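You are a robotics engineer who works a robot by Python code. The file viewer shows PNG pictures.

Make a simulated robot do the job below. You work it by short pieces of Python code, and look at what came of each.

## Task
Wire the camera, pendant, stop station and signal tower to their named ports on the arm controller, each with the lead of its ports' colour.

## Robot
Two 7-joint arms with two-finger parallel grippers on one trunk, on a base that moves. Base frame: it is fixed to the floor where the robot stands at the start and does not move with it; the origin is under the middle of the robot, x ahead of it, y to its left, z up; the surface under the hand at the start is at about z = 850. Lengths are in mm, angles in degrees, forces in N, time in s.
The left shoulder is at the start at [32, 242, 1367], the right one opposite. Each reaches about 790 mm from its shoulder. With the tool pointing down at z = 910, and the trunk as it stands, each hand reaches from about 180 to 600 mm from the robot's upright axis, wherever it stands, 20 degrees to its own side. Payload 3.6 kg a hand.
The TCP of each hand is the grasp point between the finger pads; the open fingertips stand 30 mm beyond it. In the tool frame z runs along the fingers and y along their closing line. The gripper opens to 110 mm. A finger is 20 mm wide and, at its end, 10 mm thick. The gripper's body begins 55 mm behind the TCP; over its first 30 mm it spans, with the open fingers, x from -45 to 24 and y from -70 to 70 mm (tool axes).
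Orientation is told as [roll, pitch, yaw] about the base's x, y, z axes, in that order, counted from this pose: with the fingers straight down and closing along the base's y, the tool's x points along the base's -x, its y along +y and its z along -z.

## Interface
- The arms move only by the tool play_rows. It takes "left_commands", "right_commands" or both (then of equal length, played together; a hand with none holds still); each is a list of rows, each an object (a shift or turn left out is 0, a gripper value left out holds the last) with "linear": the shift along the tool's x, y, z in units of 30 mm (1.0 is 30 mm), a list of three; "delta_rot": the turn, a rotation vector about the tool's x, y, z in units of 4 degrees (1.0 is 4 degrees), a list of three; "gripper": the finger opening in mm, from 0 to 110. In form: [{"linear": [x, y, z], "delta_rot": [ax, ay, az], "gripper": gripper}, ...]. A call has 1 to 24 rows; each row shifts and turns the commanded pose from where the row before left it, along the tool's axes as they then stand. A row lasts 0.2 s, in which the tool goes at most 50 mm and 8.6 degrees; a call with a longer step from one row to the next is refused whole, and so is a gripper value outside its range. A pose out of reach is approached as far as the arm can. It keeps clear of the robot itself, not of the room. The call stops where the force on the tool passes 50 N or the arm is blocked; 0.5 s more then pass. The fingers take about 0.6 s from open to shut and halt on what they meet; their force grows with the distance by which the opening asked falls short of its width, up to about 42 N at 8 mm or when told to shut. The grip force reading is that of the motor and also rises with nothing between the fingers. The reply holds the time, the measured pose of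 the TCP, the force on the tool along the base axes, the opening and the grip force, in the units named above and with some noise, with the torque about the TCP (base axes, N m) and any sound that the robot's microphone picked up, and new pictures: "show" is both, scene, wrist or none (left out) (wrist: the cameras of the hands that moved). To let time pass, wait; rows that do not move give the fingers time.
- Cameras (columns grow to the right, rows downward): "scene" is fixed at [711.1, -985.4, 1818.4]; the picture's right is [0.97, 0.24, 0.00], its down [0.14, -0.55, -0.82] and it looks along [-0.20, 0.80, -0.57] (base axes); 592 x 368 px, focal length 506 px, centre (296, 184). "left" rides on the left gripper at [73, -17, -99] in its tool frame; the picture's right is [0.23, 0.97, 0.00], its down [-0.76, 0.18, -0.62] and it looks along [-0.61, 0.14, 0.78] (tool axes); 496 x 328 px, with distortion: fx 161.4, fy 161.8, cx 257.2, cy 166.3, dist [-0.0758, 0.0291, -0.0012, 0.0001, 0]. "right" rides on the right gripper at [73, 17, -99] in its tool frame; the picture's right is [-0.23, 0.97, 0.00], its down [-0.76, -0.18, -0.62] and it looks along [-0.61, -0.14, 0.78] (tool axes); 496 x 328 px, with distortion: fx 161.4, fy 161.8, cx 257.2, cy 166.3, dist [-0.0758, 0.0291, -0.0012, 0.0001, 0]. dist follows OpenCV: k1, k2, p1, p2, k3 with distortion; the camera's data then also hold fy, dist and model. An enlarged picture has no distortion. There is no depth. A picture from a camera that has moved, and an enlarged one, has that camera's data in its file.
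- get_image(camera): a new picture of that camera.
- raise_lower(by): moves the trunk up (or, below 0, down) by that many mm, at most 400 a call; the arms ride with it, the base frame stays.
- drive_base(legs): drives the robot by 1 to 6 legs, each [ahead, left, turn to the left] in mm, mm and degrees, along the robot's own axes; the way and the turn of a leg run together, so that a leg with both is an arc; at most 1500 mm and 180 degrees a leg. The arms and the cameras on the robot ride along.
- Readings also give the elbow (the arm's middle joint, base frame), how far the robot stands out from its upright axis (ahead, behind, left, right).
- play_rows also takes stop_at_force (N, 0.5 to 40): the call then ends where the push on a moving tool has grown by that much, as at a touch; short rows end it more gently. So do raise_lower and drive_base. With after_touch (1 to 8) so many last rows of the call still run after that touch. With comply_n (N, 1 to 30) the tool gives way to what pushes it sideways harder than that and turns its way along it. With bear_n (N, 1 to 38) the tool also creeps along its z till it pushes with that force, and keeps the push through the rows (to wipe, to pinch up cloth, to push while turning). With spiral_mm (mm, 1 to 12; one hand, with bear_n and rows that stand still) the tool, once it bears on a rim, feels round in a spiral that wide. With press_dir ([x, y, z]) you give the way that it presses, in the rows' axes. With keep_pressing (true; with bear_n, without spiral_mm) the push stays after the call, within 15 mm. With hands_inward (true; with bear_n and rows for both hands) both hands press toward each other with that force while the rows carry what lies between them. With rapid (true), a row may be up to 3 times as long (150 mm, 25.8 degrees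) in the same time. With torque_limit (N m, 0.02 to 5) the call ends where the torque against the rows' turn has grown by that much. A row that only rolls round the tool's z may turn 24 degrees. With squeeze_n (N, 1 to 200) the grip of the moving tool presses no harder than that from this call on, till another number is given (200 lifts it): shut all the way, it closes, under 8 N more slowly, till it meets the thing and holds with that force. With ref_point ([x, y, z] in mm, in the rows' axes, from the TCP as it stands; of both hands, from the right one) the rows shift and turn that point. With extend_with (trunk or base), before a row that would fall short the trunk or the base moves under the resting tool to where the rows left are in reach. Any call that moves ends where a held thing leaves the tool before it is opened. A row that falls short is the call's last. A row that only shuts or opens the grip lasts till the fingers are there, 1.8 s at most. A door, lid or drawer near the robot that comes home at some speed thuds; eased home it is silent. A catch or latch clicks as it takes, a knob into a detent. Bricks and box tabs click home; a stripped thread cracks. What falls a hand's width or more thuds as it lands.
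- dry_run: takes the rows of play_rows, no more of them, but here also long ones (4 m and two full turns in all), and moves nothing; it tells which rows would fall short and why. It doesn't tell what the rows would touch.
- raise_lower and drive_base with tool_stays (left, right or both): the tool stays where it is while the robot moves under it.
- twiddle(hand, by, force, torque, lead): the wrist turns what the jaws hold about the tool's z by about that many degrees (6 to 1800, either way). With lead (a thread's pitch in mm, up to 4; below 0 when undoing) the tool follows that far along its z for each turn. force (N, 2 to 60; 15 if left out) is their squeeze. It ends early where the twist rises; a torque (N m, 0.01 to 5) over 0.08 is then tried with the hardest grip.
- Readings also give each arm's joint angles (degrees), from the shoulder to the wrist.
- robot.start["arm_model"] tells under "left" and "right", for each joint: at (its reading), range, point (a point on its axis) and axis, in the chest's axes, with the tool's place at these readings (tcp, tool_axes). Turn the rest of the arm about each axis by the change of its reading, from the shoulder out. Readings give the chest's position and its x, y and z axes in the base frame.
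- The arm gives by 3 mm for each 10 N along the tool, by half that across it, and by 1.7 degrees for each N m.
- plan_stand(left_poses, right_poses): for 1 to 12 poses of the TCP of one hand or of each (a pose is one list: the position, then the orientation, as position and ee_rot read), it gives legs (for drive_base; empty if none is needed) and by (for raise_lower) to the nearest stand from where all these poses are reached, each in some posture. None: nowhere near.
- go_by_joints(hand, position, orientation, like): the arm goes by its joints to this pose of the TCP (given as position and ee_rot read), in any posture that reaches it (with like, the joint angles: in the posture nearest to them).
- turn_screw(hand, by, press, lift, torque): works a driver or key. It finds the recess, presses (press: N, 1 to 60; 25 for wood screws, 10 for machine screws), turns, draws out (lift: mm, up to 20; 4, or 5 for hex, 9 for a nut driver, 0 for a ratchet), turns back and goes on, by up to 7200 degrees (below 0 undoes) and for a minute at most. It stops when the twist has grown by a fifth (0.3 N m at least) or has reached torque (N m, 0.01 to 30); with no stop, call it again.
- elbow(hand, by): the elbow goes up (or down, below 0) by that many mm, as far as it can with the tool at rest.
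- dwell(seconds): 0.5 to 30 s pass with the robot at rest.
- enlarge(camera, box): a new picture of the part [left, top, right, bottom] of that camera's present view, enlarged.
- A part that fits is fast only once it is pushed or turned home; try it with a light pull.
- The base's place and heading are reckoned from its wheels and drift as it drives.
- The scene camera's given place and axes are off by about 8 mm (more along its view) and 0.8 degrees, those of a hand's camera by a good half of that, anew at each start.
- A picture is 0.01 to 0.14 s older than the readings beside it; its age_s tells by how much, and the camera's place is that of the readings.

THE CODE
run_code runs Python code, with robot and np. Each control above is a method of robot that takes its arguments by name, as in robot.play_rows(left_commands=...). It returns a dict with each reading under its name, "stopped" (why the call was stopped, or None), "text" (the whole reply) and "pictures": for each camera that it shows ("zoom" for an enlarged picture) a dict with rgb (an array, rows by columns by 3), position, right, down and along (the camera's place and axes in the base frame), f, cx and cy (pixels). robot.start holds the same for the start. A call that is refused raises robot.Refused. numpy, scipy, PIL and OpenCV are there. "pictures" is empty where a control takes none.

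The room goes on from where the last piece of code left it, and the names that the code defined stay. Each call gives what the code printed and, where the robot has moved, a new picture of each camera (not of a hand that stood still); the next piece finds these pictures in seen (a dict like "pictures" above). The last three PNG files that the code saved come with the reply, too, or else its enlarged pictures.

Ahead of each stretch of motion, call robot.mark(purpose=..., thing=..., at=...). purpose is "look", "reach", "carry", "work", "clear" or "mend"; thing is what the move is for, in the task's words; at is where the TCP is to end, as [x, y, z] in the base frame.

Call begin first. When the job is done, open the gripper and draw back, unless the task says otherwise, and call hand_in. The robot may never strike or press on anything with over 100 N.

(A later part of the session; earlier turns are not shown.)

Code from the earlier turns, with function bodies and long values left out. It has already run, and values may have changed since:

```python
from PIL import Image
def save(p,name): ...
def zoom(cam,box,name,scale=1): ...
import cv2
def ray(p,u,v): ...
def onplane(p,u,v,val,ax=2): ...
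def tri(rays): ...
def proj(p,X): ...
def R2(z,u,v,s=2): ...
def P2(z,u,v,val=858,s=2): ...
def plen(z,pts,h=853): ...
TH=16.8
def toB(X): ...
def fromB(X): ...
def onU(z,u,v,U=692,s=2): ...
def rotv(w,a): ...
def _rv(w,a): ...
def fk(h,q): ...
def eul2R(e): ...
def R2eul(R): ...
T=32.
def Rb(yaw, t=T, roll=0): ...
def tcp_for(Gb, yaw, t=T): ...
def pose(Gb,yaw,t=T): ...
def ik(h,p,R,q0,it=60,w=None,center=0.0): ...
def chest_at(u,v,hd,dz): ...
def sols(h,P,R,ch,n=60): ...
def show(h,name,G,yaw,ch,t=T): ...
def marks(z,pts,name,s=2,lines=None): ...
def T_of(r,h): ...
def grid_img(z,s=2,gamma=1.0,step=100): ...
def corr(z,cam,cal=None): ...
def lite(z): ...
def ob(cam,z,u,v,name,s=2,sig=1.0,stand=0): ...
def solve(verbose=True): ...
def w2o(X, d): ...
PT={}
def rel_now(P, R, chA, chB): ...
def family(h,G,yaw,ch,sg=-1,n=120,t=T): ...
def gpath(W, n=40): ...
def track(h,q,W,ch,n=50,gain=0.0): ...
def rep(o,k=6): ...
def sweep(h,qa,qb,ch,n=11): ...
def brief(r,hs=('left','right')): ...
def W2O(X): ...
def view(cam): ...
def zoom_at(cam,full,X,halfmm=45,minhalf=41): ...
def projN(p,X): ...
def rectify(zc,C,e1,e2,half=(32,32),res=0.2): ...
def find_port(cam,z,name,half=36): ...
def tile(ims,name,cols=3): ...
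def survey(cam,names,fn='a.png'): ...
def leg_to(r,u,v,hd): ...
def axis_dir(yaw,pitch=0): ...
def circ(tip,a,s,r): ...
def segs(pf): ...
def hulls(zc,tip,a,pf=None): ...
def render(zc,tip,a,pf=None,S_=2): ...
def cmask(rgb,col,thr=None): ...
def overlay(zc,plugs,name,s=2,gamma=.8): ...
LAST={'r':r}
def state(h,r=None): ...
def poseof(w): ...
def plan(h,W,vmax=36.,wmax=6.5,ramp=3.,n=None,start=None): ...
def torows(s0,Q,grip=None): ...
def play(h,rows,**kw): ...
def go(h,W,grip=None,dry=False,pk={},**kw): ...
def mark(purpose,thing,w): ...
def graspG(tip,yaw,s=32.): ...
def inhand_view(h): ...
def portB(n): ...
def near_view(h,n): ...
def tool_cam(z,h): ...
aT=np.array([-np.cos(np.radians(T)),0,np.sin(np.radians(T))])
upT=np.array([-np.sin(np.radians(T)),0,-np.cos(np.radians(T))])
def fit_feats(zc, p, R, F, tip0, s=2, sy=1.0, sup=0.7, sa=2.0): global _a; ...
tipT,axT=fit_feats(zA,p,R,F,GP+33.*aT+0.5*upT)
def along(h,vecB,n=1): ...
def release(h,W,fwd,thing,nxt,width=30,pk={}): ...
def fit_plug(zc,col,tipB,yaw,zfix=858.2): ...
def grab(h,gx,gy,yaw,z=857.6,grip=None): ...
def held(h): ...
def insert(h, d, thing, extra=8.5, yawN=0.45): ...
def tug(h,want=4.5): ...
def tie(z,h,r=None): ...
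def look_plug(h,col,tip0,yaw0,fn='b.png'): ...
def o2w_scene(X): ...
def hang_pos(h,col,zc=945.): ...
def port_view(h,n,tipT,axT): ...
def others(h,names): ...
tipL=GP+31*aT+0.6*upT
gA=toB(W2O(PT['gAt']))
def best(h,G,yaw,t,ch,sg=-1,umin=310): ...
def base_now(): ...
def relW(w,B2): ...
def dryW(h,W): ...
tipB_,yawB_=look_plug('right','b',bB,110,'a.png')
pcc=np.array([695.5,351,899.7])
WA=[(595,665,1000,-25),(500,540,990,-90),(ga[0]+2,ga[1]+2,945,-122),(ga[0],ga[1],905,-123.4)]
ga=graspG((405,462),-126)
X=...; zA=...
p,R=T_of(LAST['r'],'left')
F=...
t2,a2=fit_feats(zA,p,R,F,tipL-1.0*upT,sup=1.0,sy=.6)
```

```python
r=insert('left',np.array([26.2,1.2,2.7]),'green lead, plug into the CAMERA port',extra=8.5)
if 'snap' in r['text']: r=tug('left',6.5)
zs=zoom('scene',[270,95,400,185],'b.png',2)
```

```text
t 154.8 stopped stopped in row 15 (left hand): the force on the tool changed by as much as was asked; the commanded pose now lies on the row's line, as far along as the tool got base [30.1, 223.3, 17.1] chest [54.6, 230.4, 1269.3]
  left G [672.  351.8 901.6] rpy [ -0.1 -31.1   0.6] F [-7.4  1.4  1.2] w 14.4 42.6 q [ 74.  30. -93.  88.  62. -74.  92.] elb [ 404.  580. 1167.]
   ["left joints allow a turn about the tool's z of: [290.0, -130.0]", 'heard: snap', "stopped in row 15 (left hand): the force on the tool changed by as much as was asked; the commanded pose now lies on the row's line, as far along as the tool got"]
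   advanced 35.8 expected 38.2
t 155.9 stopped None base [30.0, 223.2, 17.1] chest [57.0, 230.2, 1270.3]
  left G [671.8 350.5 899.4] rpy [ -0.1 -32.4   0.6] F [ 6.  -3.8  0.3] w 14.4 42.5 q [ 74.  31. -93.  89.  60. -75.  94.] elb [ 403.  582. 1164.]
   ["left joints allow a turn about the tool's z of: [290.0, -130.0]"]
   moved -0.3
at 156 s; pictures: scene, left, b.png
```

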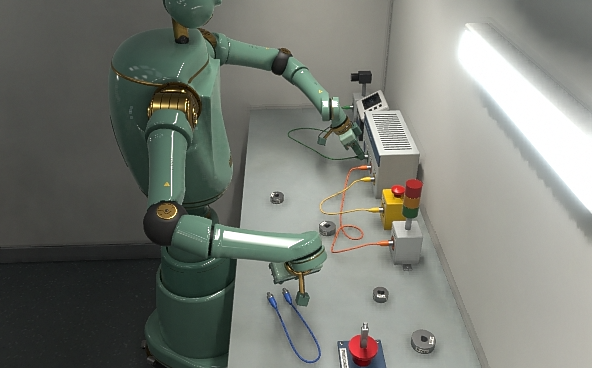

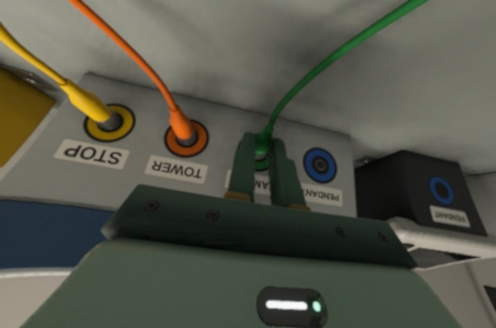

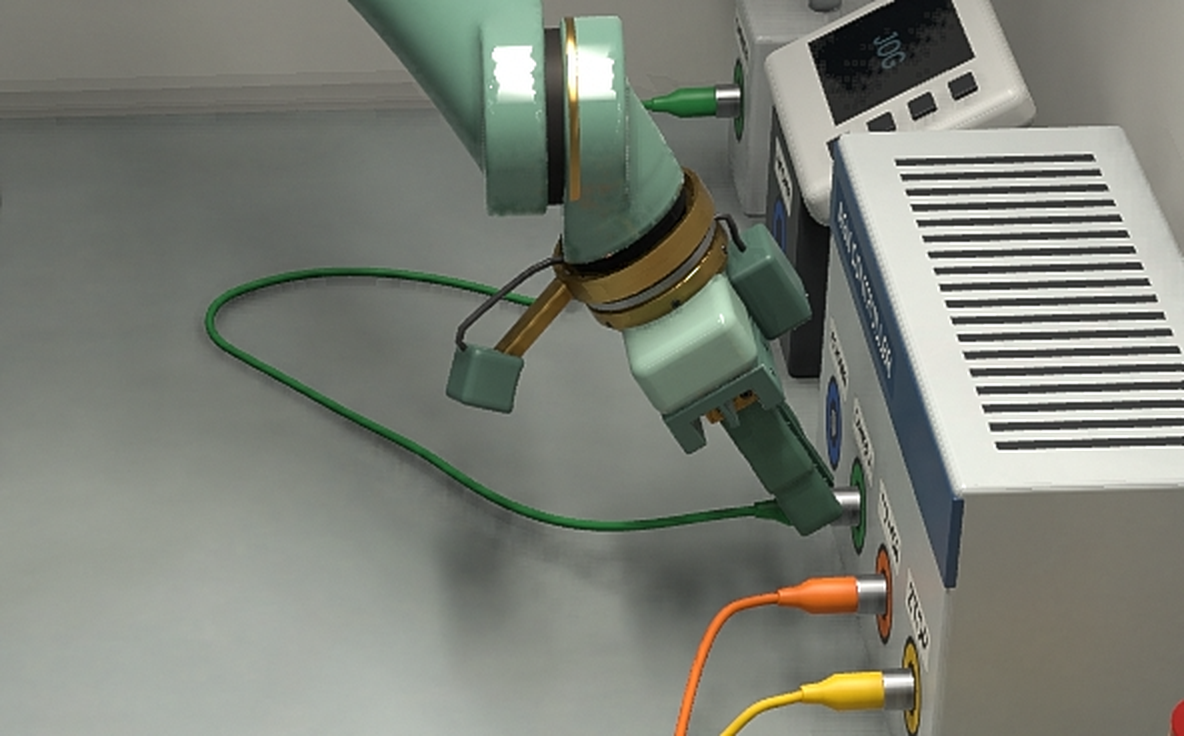

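```python
r=release('left',[(600,470,1010,-5),(565,680,1030,-15)],2,'green lead, plug in the CAMERA port',None)
def topview(cam,name,c=(520,520),half=(240,330),z=853):
    if cam=='scene':
        zc=corr(zoom_at('scene',view('scene'),fromB([c[0],c[1],z]),330),'scene');C=fromB([c[0],c[1]-6,z])
    im,a,b=rectify(zc,C,fromB([0,-1,0]),fromB([-1,0,0]),(half[1],half[0]),res=.7)
    im=np.ascontiguousarray(im)
    for v in range(-400,900,100):
        x=int((c[1]-v+half[1])/.7);cv2.line(im,(x,0),(x,im.shape[0]),(255,255,255),1);cv2.putText(im,str(v),(x+2,12),0,.45,(0,255,255))
    for u in range(200,800,100):
        y=int((c[0]-u+half[0])/.7);cv2.line(im,(0,y),(im.shape[1],y),(255,255,255),1);cv2.putText(im,str(u),(2,y-2),0,.45,(0,255,255))
    Image.fromarray(im).save(name)
topview('scene','a.png')
```

```text
t 156.7 stopped None base [29.8, 223.2, 17.2] chest [56.1, 229.6, 1268.7]
  left G [670.9 352.1 899.1] rpy [  0.  -31.9   0.6] F [-0.5  0.7  0.5] w 30.0 0.0 q [ 74.  31. -93.  89.  61. -75.  94.] elb [ 403.  582. 1164.]
   ["left joints allow a turn about the tool's z of: [290.0, -130.0]"]
rows 15
t 160.1 stopped None base [29.9, 223.2, 17.1] chest [55.8, 229.8, 1268.4]
  left G [ 563.8  679.9 1031.8] rpy [  0.2 -32.  -15. ] F [ 0.4 -0.2 -0.2] w 30.0 0.0 q [ 79.  88. -82. 104. 102. -58.  17.] elb [ 175.  757. 1261.]
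   ["left joints allow a turn about the tool's z of: [180.0, -150.0]"]
at 160 s; pictures: scene, left, a.png
```

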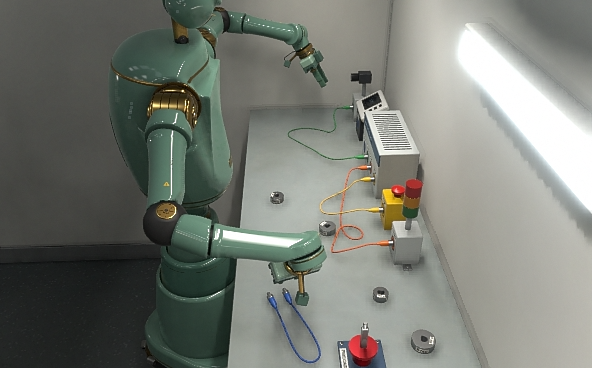

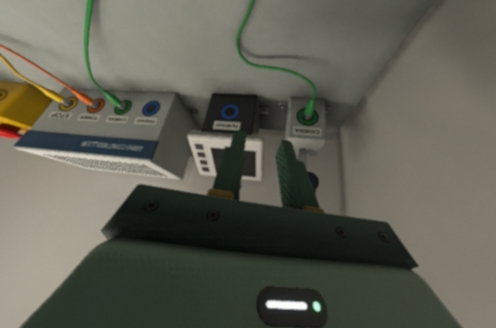

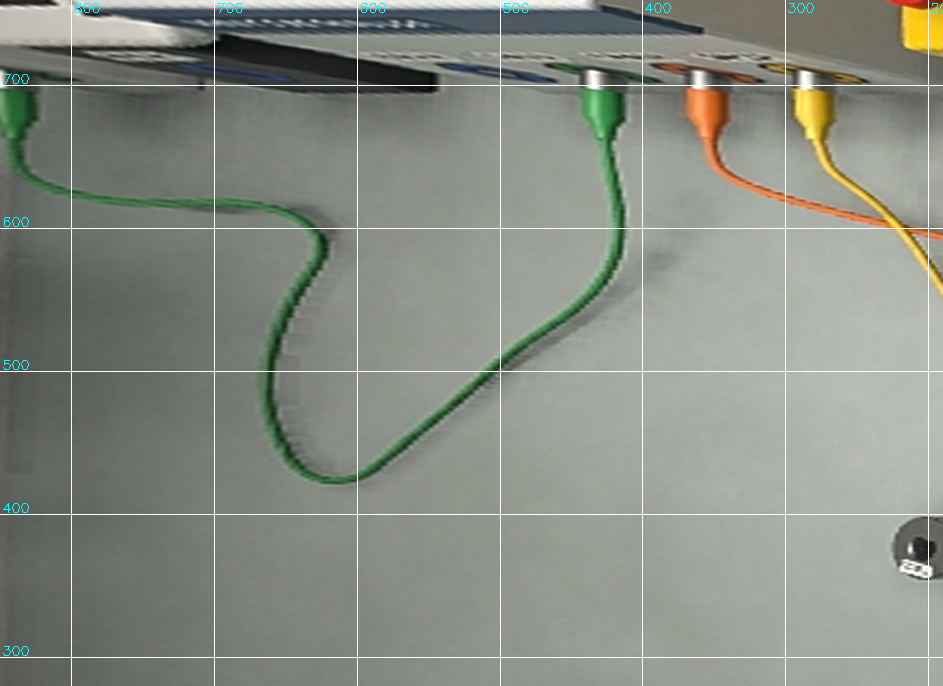

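```python
B2=(103,215,20)
WB2=[(590,380,1345,35,50),(615,532,1345,45,65),(615,532,1280,45,65),(545,555,1215,45,60),(500,540,1130,40,52),(520,465,1030,22,42),(570,425,945,3,33),(638,421,901,0),(684,421,900,0)]
tail=[relW(w,B2) for w in WB2]
tipB_,yawB_=look_plug('right','b',tipB_,yawB_,'a.png');gb=graspG(tipB_,yawB_)
lifts={'a':[(430,-230,950,100),(500,-190,1080,75),(540,-150,1250,50),(550,-80,1340,28),(550,20,1345,15,40)],
       'a2':[(430,-235,950,100),(490,-200,1080,78),(520,-170,1250,55),(535,-90,1340,32),(545,20,1345,15,40)],
       'c':[(470,-230,920,90),(550,-200,1020,60),(560,-170,1250,40),(560,-80,1340,20),(550,20,1345,15,40)],
       'd':[(440,-180,930,108),(470,-130,1050,100),(490,-120,1250,80),(520,-60,1340,45),(550,20,1345,15,40)]}
for ln,l in lifts.items(): print(ln,dryW('right',[(gb[0],gb[1],858,yawB_)]+l+tail)[:220])
r=LAST['r'];chN=(np.array(r['chest position']),np.array(r['chest axes']).T)
rep(track('right',[130,40,-88,104,143,-105,90],[lifts['a'][-1]]+tail,chN,gain=0),10)
```

```text
plug [ 397.6 -222.7  858.2] 107.6 0.054
a every row is in reach
a2 every row is in reach
c every row is in reach
d every row is in reach
  maxerr 0.0 minmargin 15 max elbow v 37 min elbow z 1185
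     [ 550.   20. 1345.   15.] [ 131.   51.  -84.  115.  127. -104.   85.] [ 316. -261. 1400.] 0.0
     [ 576.  115. 1345.   15.] [130.  35. -85. 110. 116. -99.  94.] [ 363. -193. 1424.] 0.0
     [ 612.  206. 1345.   15.] [127.  20. -86. 100. 103. -94.  98.] [ 397. -116. 1428.] 0.0
     [ 678.  324. 1345.   25.] [117.   4. -85.  82.  77. -77.  86.] [ 430.  -30. 1386.] 0.0
     [ 681.  332. 1274.   25.] [110.   5. -89.  87.  66. -73.  93.] [ 443.  -33. 1349.] 0.0
     [ 608.  377. 1193.   25.] [107.  -4. -93.  93.  68. -85. 108.] [ 443.   12. 1328.] 0.0
     [ 574.  371. 1108.   18.] [102.  -8. -99.  93.  73. -93. 121.] [ 443.   37. 1299.] 0.0
     [ 571.  290. 1015.   -1.] [  96.   -4. -106.   95.   81. -101.  139.] [ 449.   15. 1265.] 0.0
     [609. 242. 939. -17.] [  88.   -3. -109.   80.   83.  -96.  140.] [ 447.    8. 1219.] 0.0
     [710. 203. 900. -20.] [  81.   -7. -107.   48.   77.  -78.  113.] [ 435.   28. 1185.] 0.0
at 160 s; pictures: scene, a.png
```

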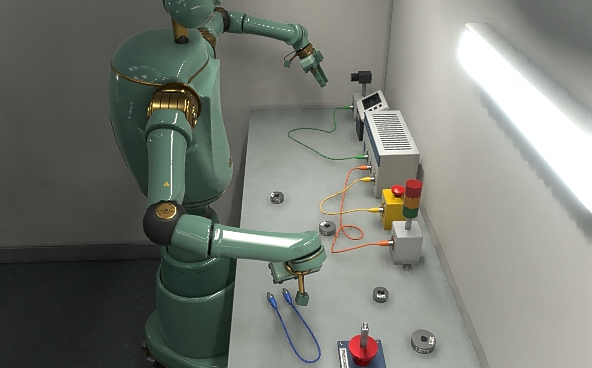

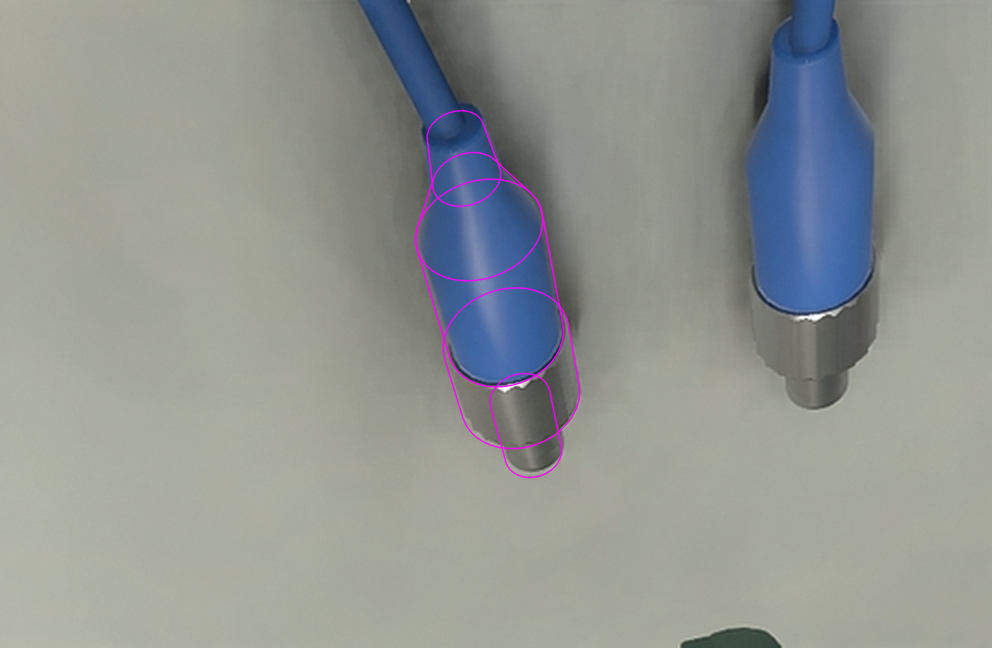

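```python
mark('reach','blue lead, plug for the PENDANT port',(gb[0],gb[1],858,yawB_))
r=grab('right',gb[0],gb[1],yawB_+.5,z=857.5)
Lb=[(430,-235,950,100),(495,-200,1080,78),(525,-170,1250,55),(538,-110,1342,32,36)]
s0,Q=plan('right',Lb,n=19,ramp=2.5)
Q2=np.vstack([Q,[list(w)+[T,0.][len(w)-4:] for w in [tail[0],tail[1],tail[4],tail[6],tail[8]]]])
t=robot.dry_run(right_commands=torows(s0,Q2))['text'];print(t)
if held('right') and 'every row' in t:
    mark('carry','blue lead, plug for the PENDANT port',(675,421,900,0.5))
    r=play('right',torows(s0,Q))
    zs=zoom('scene',[230,130,430,368],'b.png',2)
```

```text
t 162.2 stopped None base [29.9, 223.2, 17.1] chest [55.8, 229.8, 1268.4]
  right G [ 408.  -253.   859.5] rpy [  0.3 -31.8 107.8] F [-0.2 -0.7 -1.1] w 14.2 42.1 q [   4.   64.  -11.   81.  130. -108.  -81.] elb [ 170. -317. 1126.]
   ["right joints allow a turn about the tool's z of: [270.0, -120.0]"]
every row is in reach
t 166.3 stopped None base [29.9, 223.2, 17.1] chest [55.8, 230.0, 1268.4]
  right G [ 536.2 -109.1 1338.9] rpy [  0.1 -36.3  32.2] F [ 0.6  1.2 -0.2] w 14.2 42.3 q [  97.   64.  -41.  106.  145. -129.   60.] elb [ 295. -307. 1296.]
   ["right joints allow a turn about the tool's z of: [120.0, -260.0]"]
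at 167 s; pictures: scene, right, b.png
```

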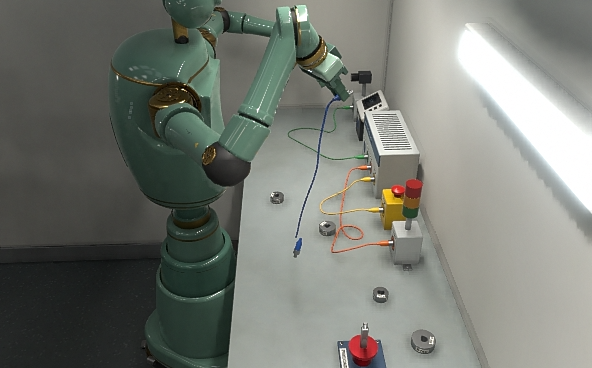

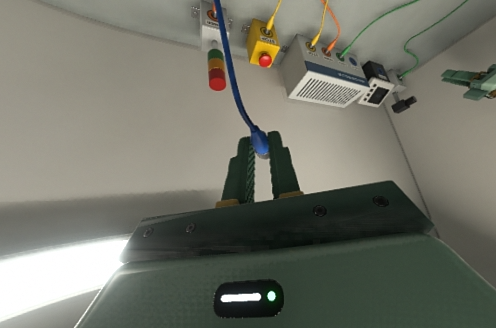

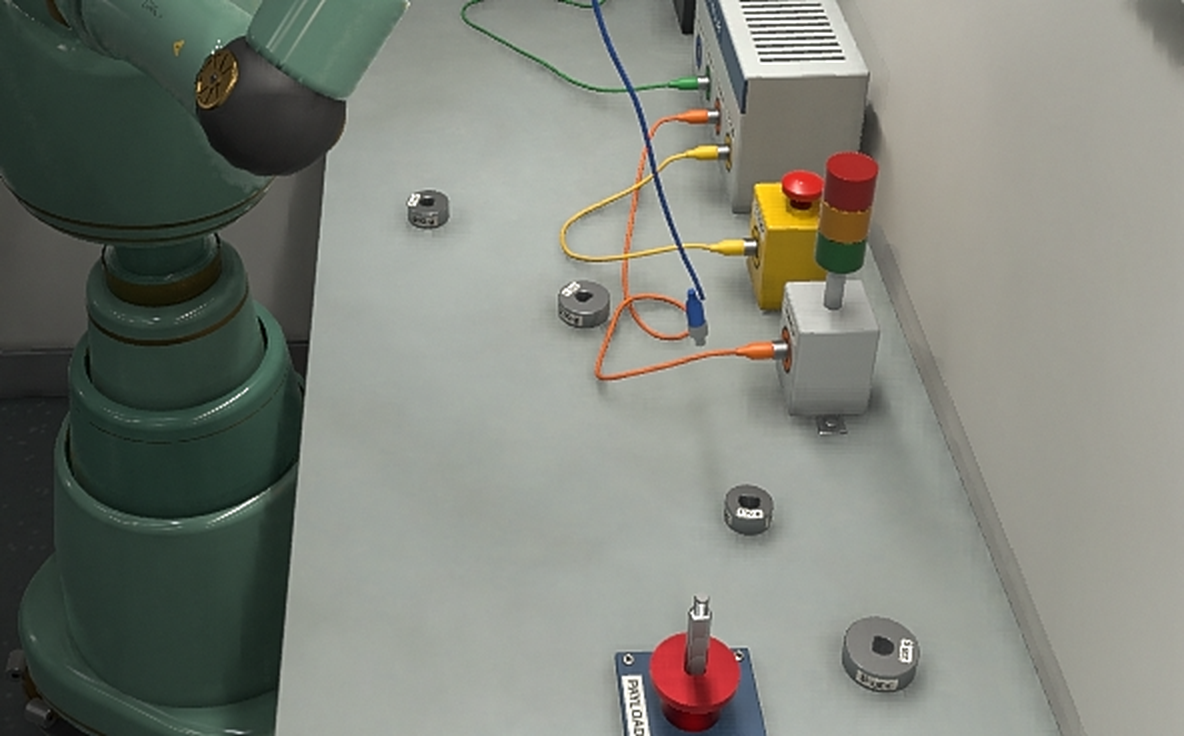

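```python
def swing(n=8):
    out=[]
    for i in range(n):
        z=view('scene');m=(cmask(z['rgb'],'b')>.5);m[:215]=0;m[275:]=0;m[:,:270]=0;m[:,385:]=0
        yy,xx=np.where(m)
        if len(yy): k=yy>=yy.max()-10;out.append(round(float(xx[k].mean())))
    return out
r=robot.dwell(seconds=8);LAST['r']=r;print(r['time'],swing())
```

```text
178.1 [310, 340, 304, 328, 332, 311, 338, 309]
at 183 s; pictures: scene
```

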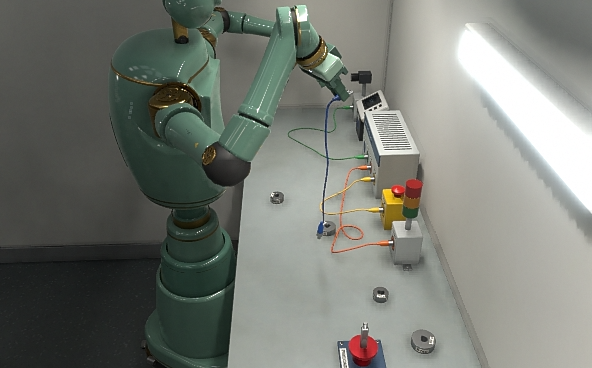

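```python
r=robot.dwell(seconds=6);LAST['r']=r
x,y,h0=r['robot x, y, heading'];tgt=fromB([B2[0],B2[1],0]);d=rotv([0,0,1],-h0)@(tgt-np.array([x,y,0]));dth=B2[2]+TH-h0;a=np.radians(dth)
leg=[float(v_) for v_ in np.linalg.solve(np.array([[np.sin(a),-(1-np.cos(a))],[1-np.cos(a),np.sin(a)]])/a,d[:2])]+[float(dth)];print(leg)
r=robot.drive_base(legs=[leg],tool_stays='left');LAST['r']=r;brief(r);print(base_now(),r['stands out'])
others('left',['cP','dP','dC'])
```

```text
[11.523227838678727, 8.113905107811789, 19.699999999999996]
t 195.7 stopped None base [34.7, 232.0, 36.5] chest [57.5, 250.9, 1267.0]
  left G [ 567.1  677.1 1033.8] rpy [  0.  -31.8 -14.9] F [ 0.2  0.6 -0.8] w 30.0 0.0 q [ 86.  55. -85.  89. 102. -65.  17.] elb [ 173.  751. 1239.]
  right G [ 626.1   65.7 1339.9] rpy [  0.2 -36.6  51.8] F [-0.7 -0.1 -0.3] w 14.2 41.8 q [  98.   64.  -41.  106.  145. -130.   60.] elb [ 463. -201. 1295.]
(np.float64(100.27436345548016), np.float64(212.06872007346644), 19.7) [622.0, 320.0, 547.0, 589.0]
   cP [694.1 422.8 901.5] map [694.1 422.6 899.2] {'off': (np.float64(-0.2), np.float64(-2.3)), 'r': array([10.6, 17.8]), 'n': [72, 72], 'rms': 0.03, 'score': 40}
   dP [692.4 596.5 901.8] map [692.4 597.5 899.2] {'off': (np.float64(1.0), np.float64(-2.6)), 'r': array([10.6, 17.7]), 'n': [72, 72], 'rms': 0.04, 'score': 40}
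   dC [690.9 744.9 902.3] map [690.9 747.1 899.3] {'off': (np.float64(2.2), np.float64(-3.1)), 'r': array([10.7, 17.7]), 'n': [53, 63], 'rms': 0.01, 'score': 23}
at 198 s; pictures: scene, right, 327_zoom.png, 328_zoom.png, 329_zoom.png
```

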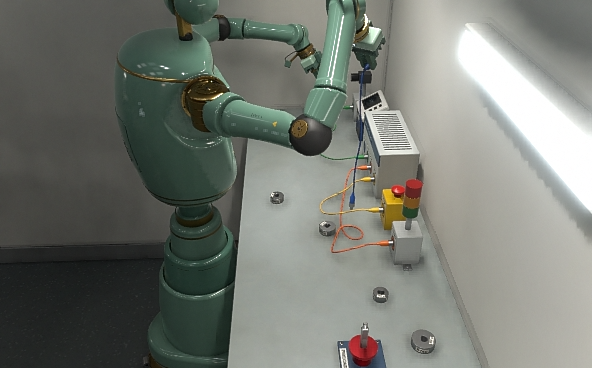

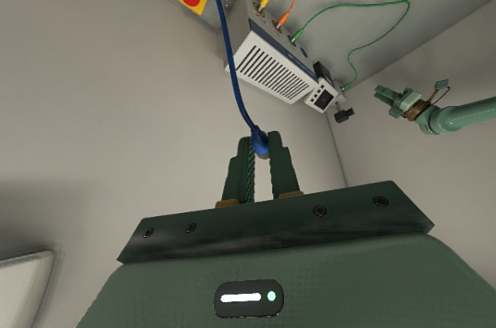

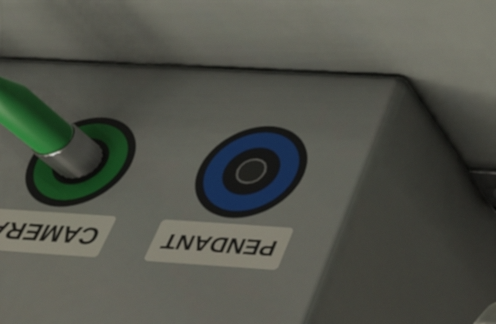

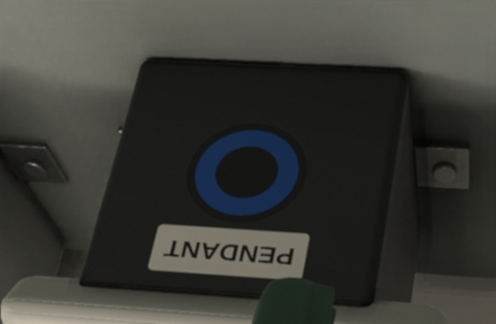

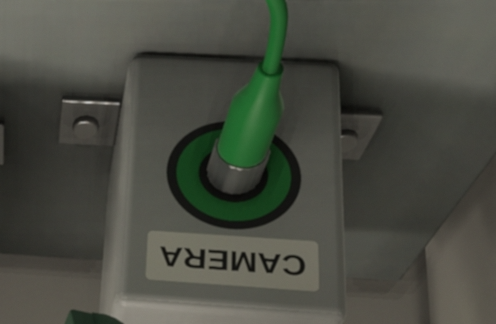

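```python
full=tie(view('left'),'left');z=tie(zoom_at('left',full,W2O(PT['dP']),25,minhalf=20),'left');grid_img(z,2,.45).save('a.png')
zs=zoom('scene',[345,105,385,145],'b.png',2)
```

```text
at 198 s; pictures: a.png, b.png
```

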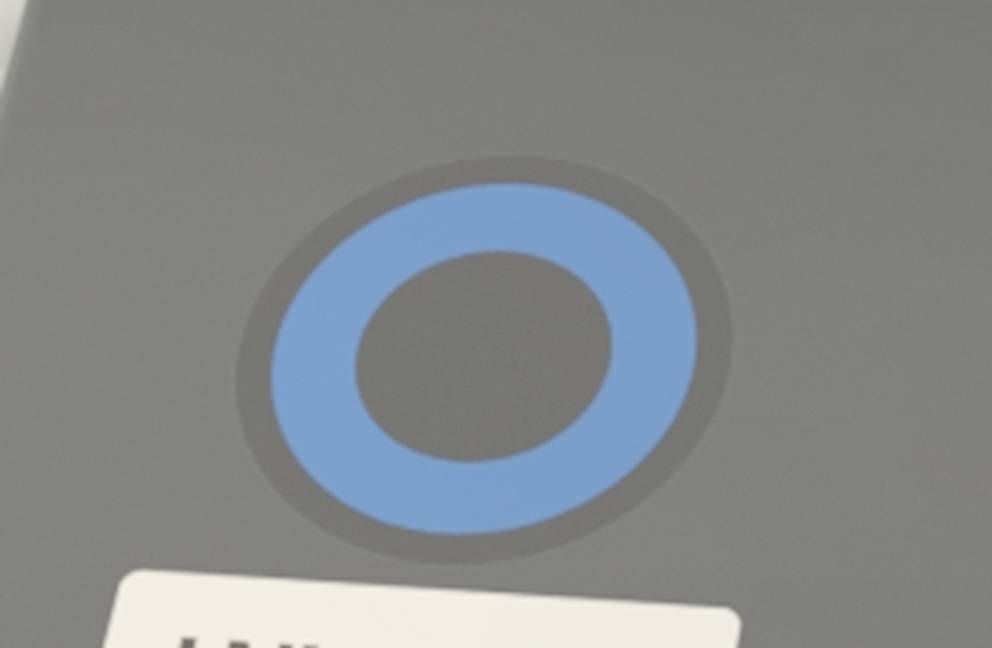

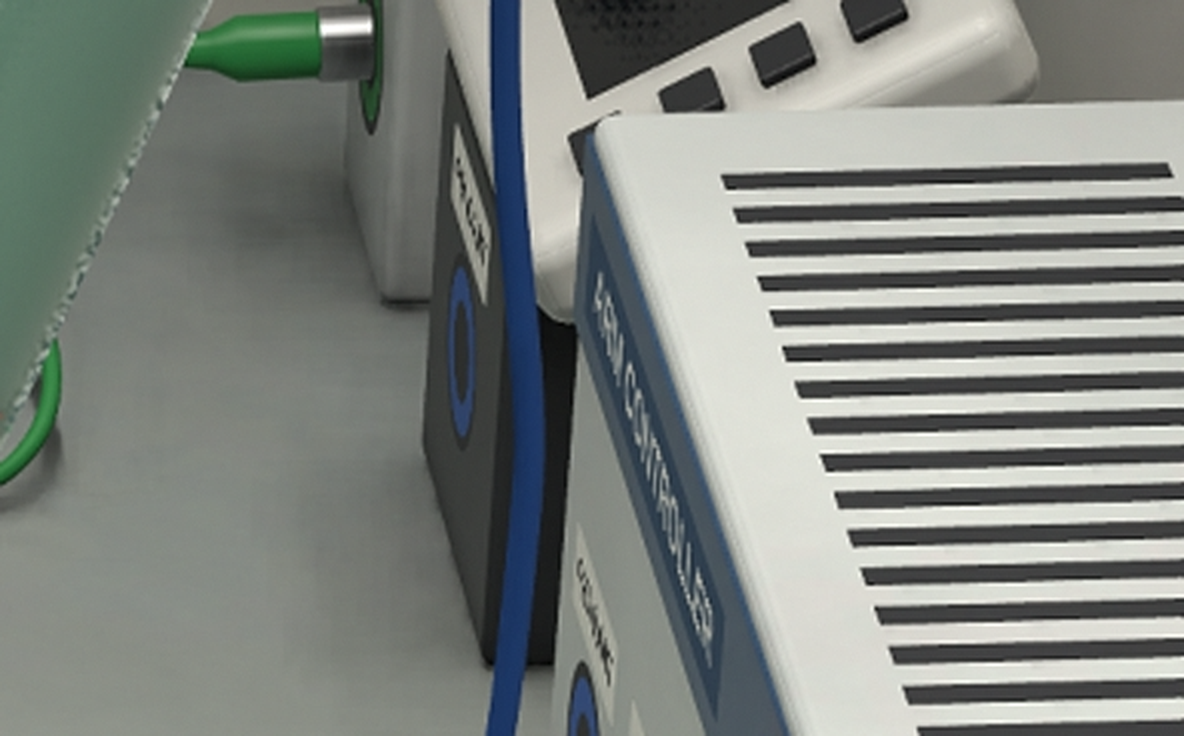

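```python
WC=[(595,220,1355,48,42),(592,390,1355,45,54),(615,532,1348,45,65)]
WD=[(615,532,1283,45,65),(548,553,1218,45,60),(500,540,1130,40,52),(520,465,1030,22,42),(570,425,945,3,33),(600,422,910,0.5),(637,422,901,0.5)]
print(dryW('right',WC+WD+[(684,422,900,0)]))
r=go('right',WC,pk=dict(n=20,ramp=7))
full=tie(view('left'),'left');zq=corr(tie(zoom_at('left',full,fromB([600,520,900]),110),'left'),'left');grid_img(zq).save('a.png')
zs=zoom('scene',[270,70,400,185],'b.png',2)
```

```text
every row is in reach
rows 20
t 202.4 stopped None base [34.7, 232.0, 36.5] chest [57.8, 252.7, 1270.2]
  right G [ 615.7  533.5 1347.9] rpy [  0.1 -64.9  44.8] F [ 0.5 -0.5  0.5] w 14.2 42.1 q [ 98.  -3. -60.  80.  64. -94.  77.] elb [ 503.  145. 1300.]
   ["right joints allow a turn about the tool's z of: [110.0, -260.0]"]
at 203 s; pictures: scene, right, a.png, b.png
```

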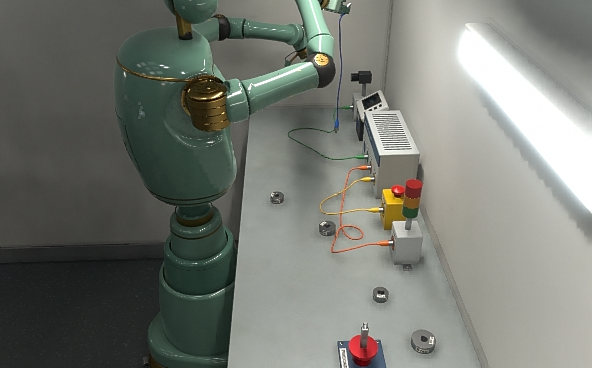

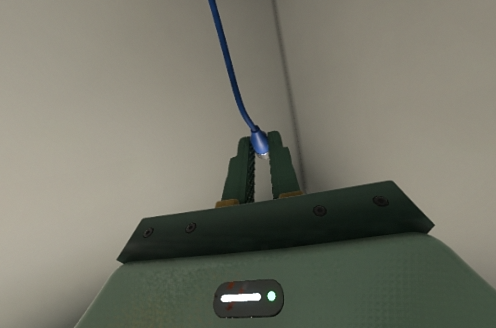

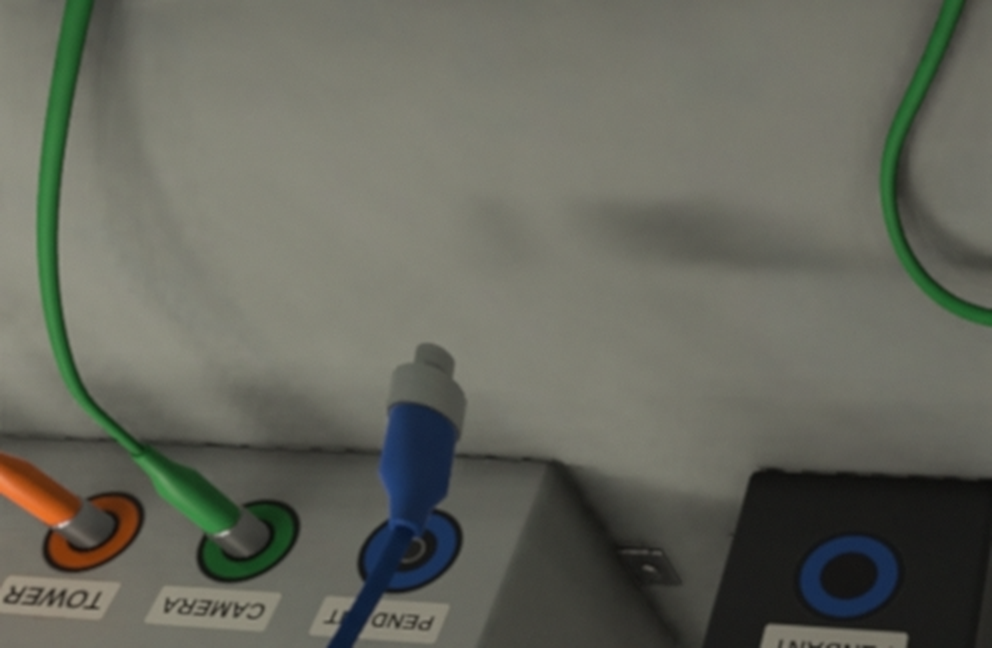

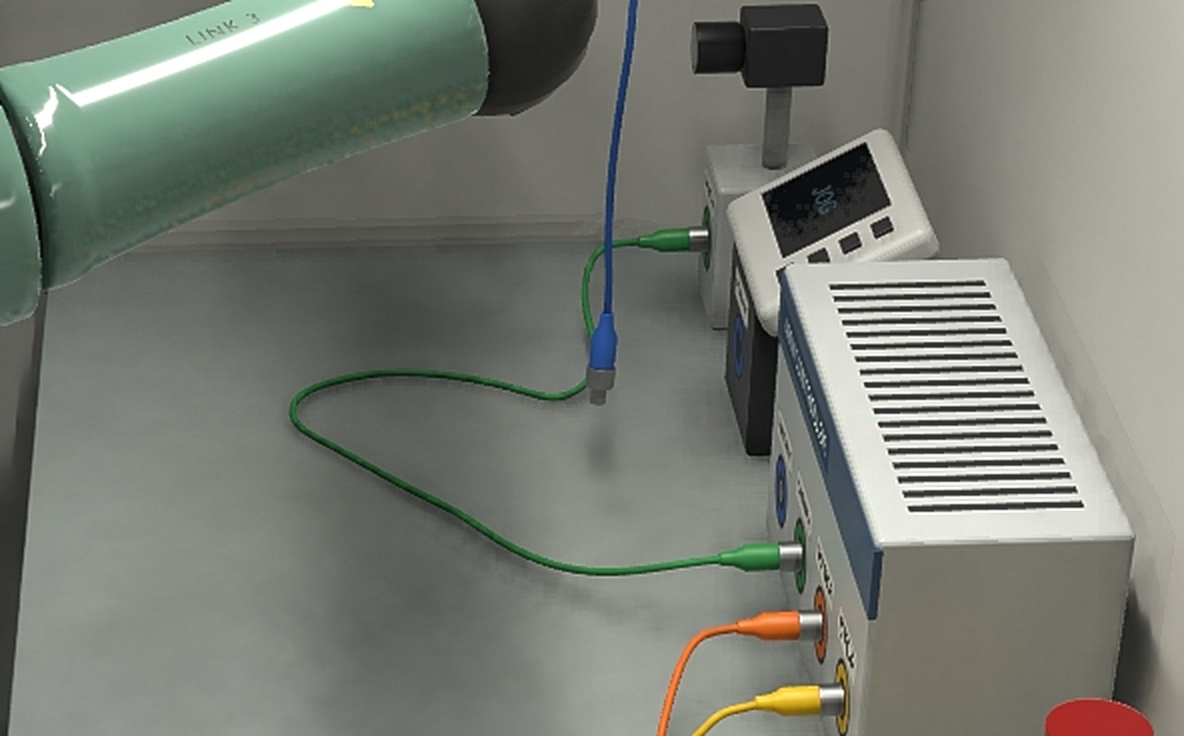

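```python
Xh,e=tri([R2(corr(zs,'scene'),598,402),R2(zq,434,350)]);print(toB(Xh),e)
def hang2(h,col,zc,HP):
    full=corr(tie(view(h),h),h);m=(cmask(full['rgb'],col)>.5).astype(np.uint8);n,lab,stt,cen=cv2.connectedComponentsWithStats(m)
    dt=cv2.distanceTransform(m,cv2.DIST_L2,3);yy,xx=np.where(dt>=dt.max()*.8)
    P=np.array([toB(onplane(full,x,y,zc)) for x,y in zip(xx,yy)]);k=np.hypot(*(P[:,:2]-HP).T)<70
    return P[k,:2].mean(0) if k.any() else None
print([hang2('left','b',toB(Xh)[2]+33,np.array([595,510])) for i in range(8)])
```

```text
[600.2 504.3 910.7] [0.2, 0.2]
[array([614. , 497.4]), array([611.8, 499. ]), array([611.1, 500.6]), array([608.3, 501.8]), array([608.3, 501.8]), array([611.6, 499. ]), array([608.3, 501.8]), array([608.3, 501.8])]
at 203 s; pictures: none, as the robot has not moved
```

```python
WD=[(614,540,1295,45,65),(548,560,1230,45,60),(500,545,1140,40,52),(520,468,1030,22,42),(570,425,945,3,33),(600,422,910,0.5),(637,422,901,0.5)]
go('right',WD,dry=True,pk=dict(n=24,ramp=2.5))
r=go('right',WD,pk=dict(n=24,ramp=2.5))
others('right',['cC','dP'])
zA,X=port_view('right','cP',tipT,axT)
full=tie(view('left'),'left');zq=corr(tie(zoom_at('left',full,fromB([570,510,858]),110),'left'),'left');grid_img(zq).save('a.png')
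```

```text
rows 24
every row is in reach
rows 24
t 208.5 stopped None base [34.7, 232.0, 36.5] chest [57.6, 253.0, 1267.0]
  right G [637.3 420.6 899.9] rpy [  0.  -32.2   0.4] F [-0.6  0.3 -0.6] w 14.2 41.9 q [  65.   -3.  -78.   64.   57. -102.  117.] elb [ 468.  135. 1114.]
   ["right joints allow a turn about the tool's z of: [80.0, -300.0]"]
   cC [694.8 352.8 898.8] map [694.8 352.7 899.2] {'off': (np.float64(-0.1), np.float64(0.4)), 'r': array([10.9, 17.8]), 'n': [52, 57], 'rms': 0.04, 'score': 19}
   dP [692.4 595.9 899.7] map [692.4 597.5 899.2] {'off': (np.float64(1.6), np.float64(-0.4)), 'r': array([10.7, 17.7]), 'n': [72, 72], 'rms': 0.04, 'score': 40}
cP [694.1 422.6 899.1] {'off': (np.float64(0.0), np.float64(0.1)), 'r': array([10.7, 17.7]), 'n': [24, 25], 'rms': 0.03, 'score': 14} tip [668.4 420.9 900.2]
at 209 s; pictures: scene, right, c.png, b.png, a.png
```

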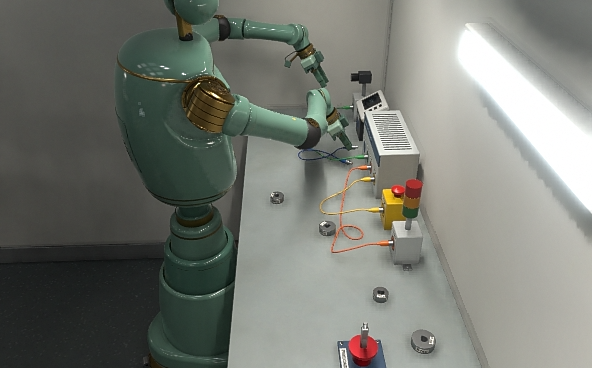

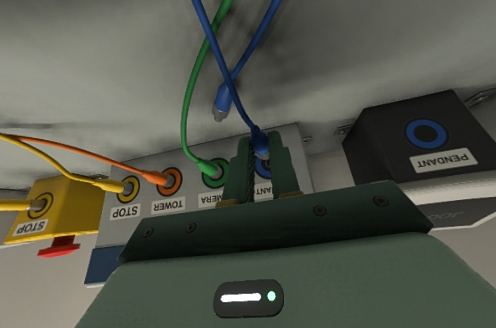

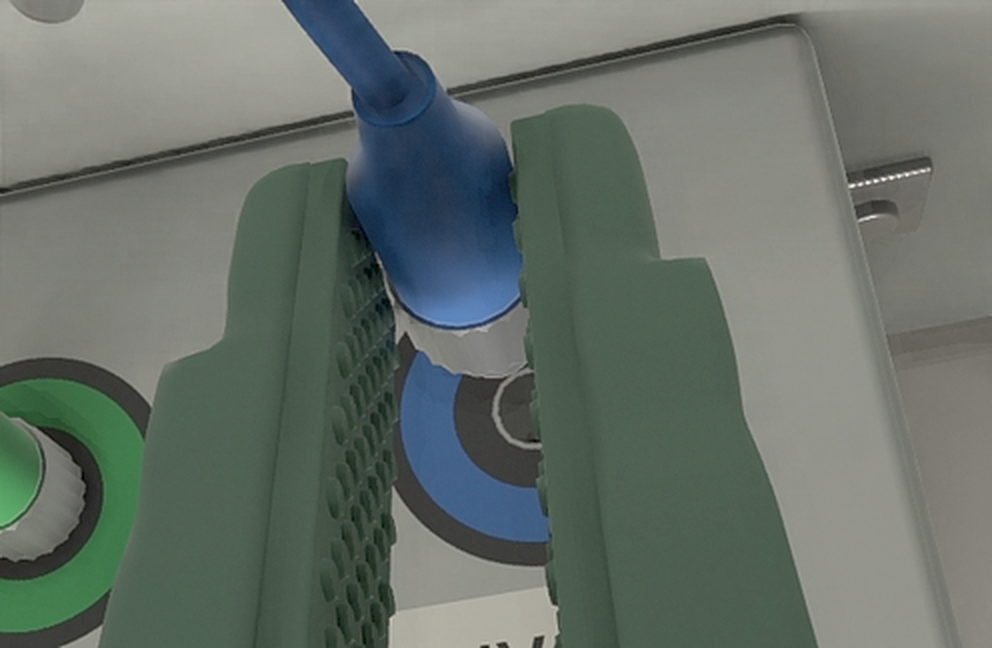

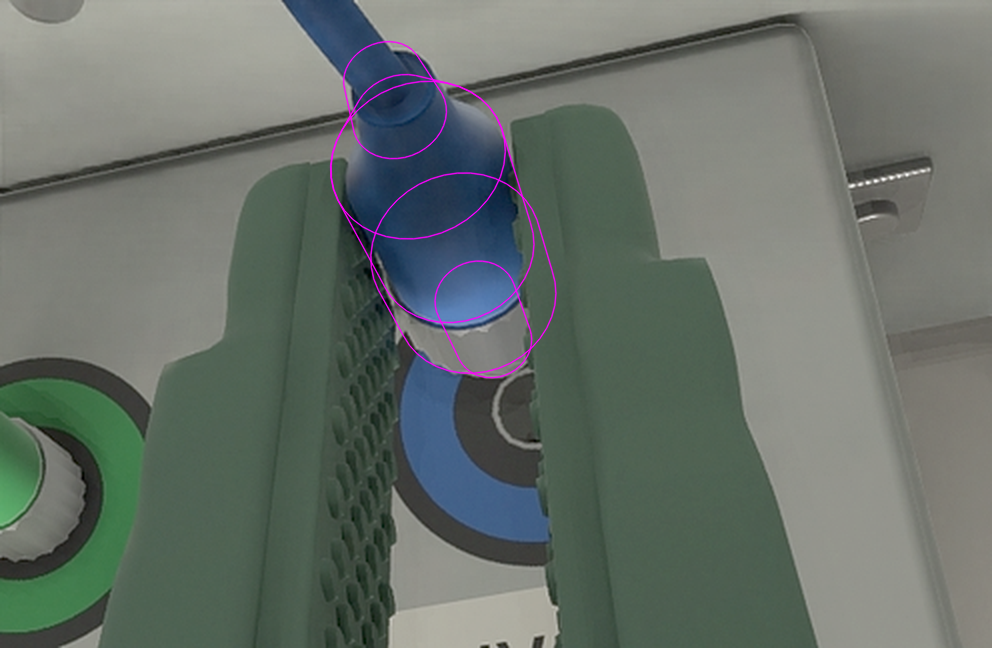

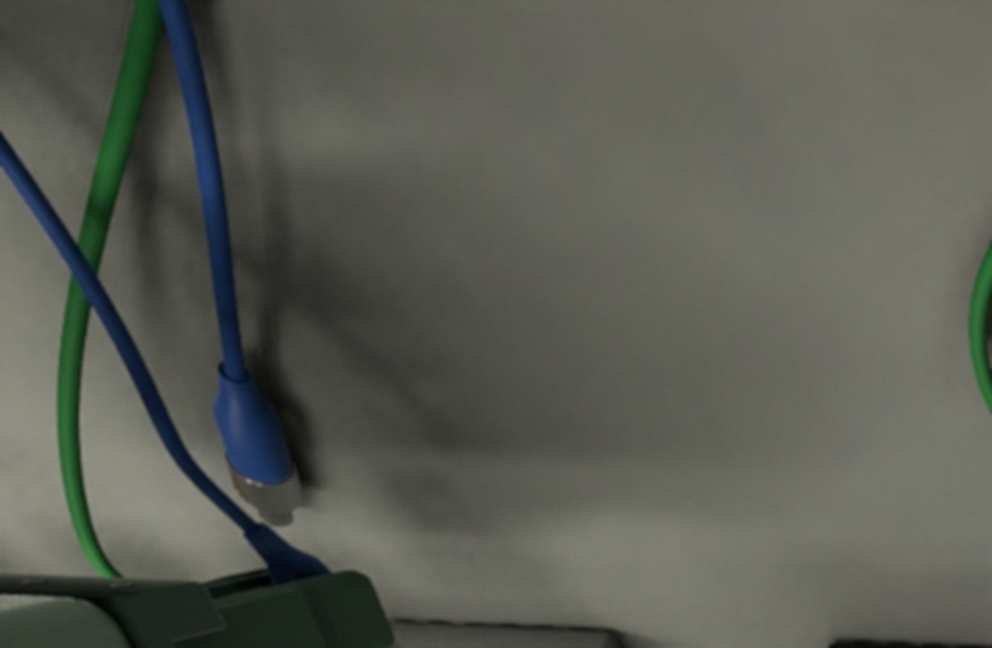

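```python
zs=zoom('scene',[285,125,380,185],'b.png',2)
full=tie(view('left'),'left');zq=corr(tie(zoom_at('left',full,fromB([560,420,858]),150),'left'),'left');grid_img(zq,2,.7).save('a.png')
fr=tie(view('right'),'right');zr_=corr(tie(robot.enlarge(camera='right',box=[130,0,330,150])['pictures']['zoom'],'right'),'right');grid_img(zr_,2,.7).save('c.png')
```

```text
at 209 s; pictures: b.png, a.png, c.png
```

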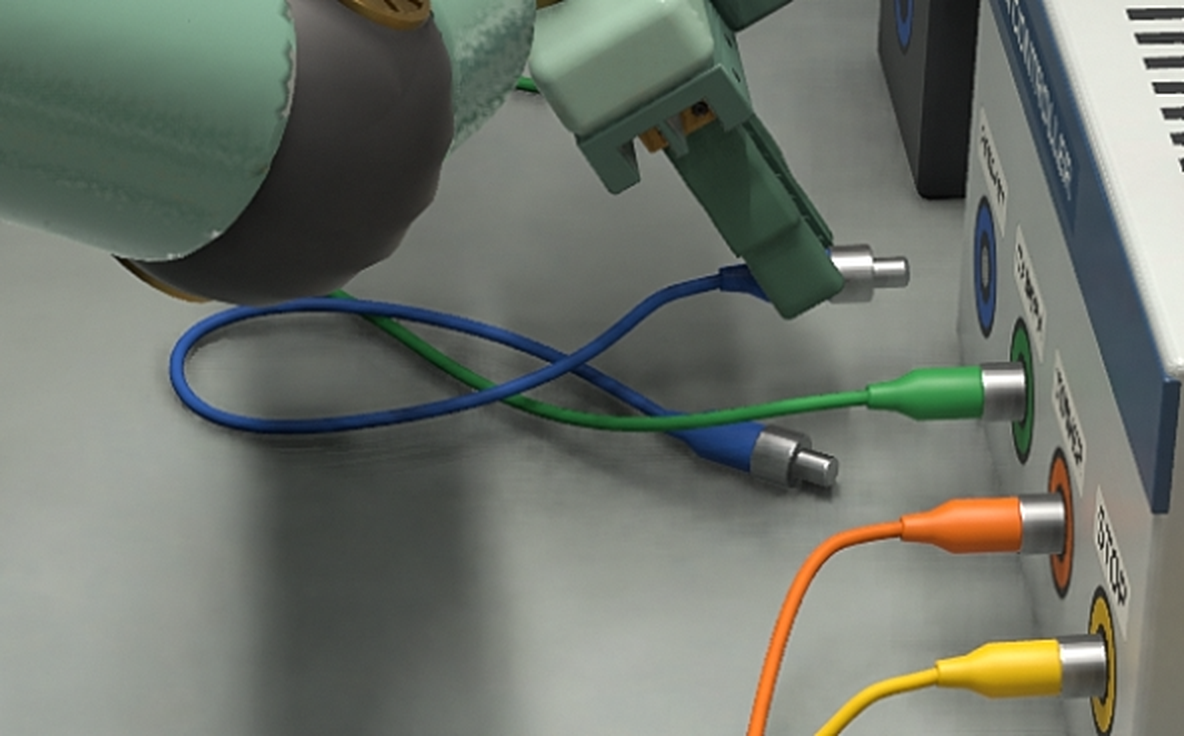

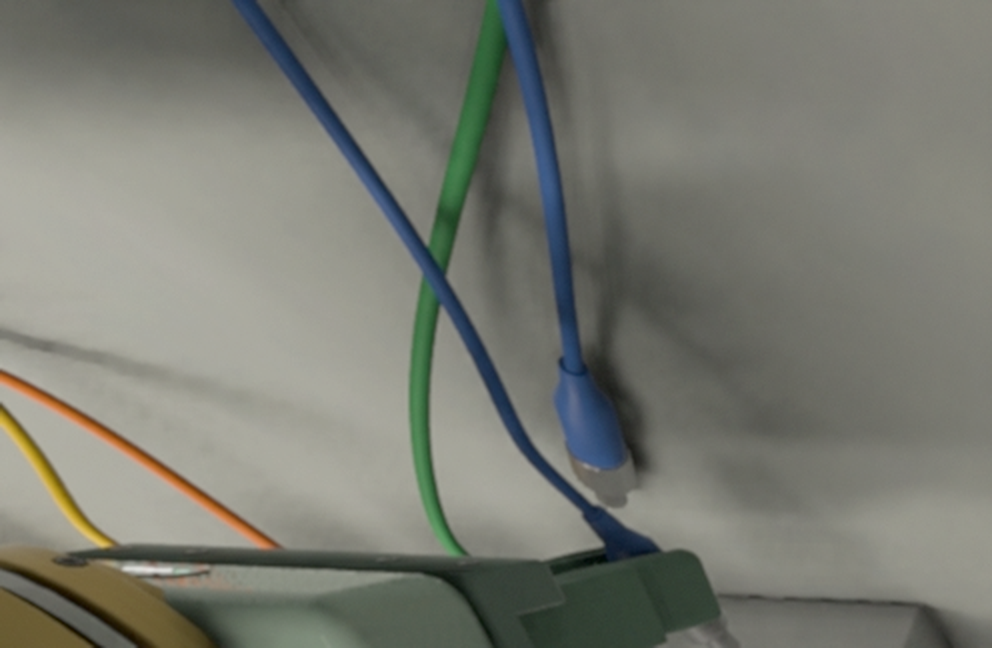

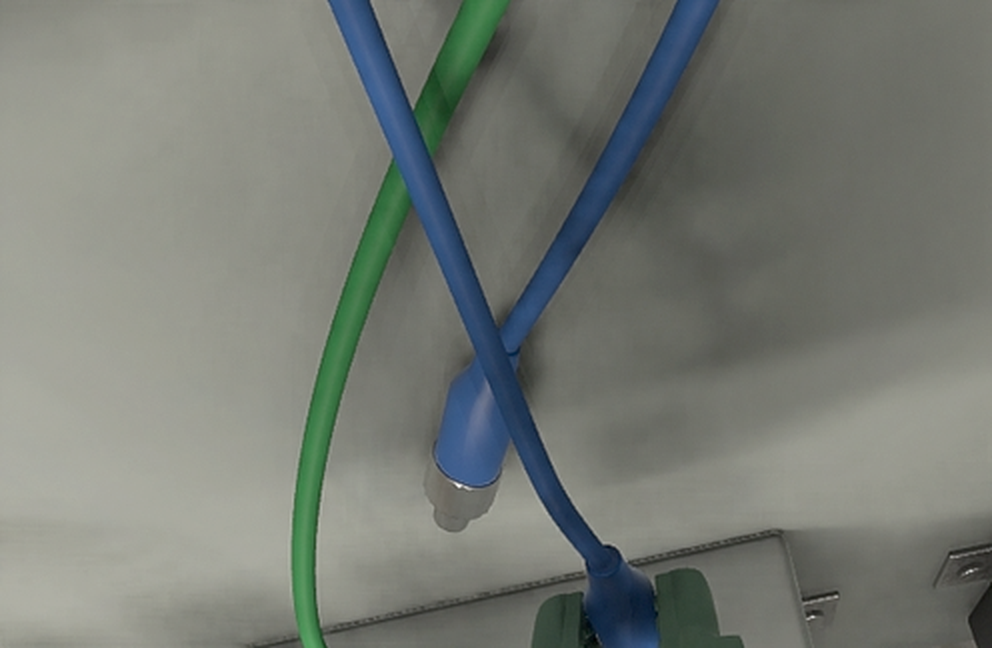

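```python
r=insert('right',np.array([26.3,1.5,-1.4]),'blue lead, plug into the PENDANT port',extra=8.5)
if 'snap' in r['text']: r=tug('right',6)
zs=zoom('scene',[285,125,380,185],'b.png',2)
```

```text
t 212.2 stopped stopped in row 15 (right hand): the force on the tool changed by as much as was asked; the commanded pose now lies on the row's line, as far along as the tool got base [34.9, 232.1, 36.5] chest [56.3, 251.3, 1266.6]
  right G [670.6 422.  900.4] rpy [ -0.5 -31.4   0.4] F [-8.3 -4.2  3.6] w 14.2 41.5 q [ 67.  -6. -77.  52.  56. -94. 108.] elb [ 468.  154. 1128.]
   ["right joints allow a turn about the tool's z of: [90.0, -280.0]", 'heard: snap', "stopped in row 15 (right hand): the force on the tool changed by as much as was asked; the commanded pose now lies on the row's line, as far along as the tool got"]
   advanced 33.4 expected 38.3
t 213.2 stopped None base [34.8, 232.0, 36.5] chest [58.8, 252.9, 1267.9]
  right G [671.5 422.1 899.8] rpy [ -0.1 -32.4   0.5] F [ 5.2 -0.2  3.2] w 14.2 42.0 q [ 67.  -5. -77.  54.  54. -94. 109.] elb [ 467.  149. 1124.]
   ["right joints allow a turn about the tool's z of: [80.0, -290.0]"]
   moved 0.8
at 213 s; pictures: scene, right, b.png
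```

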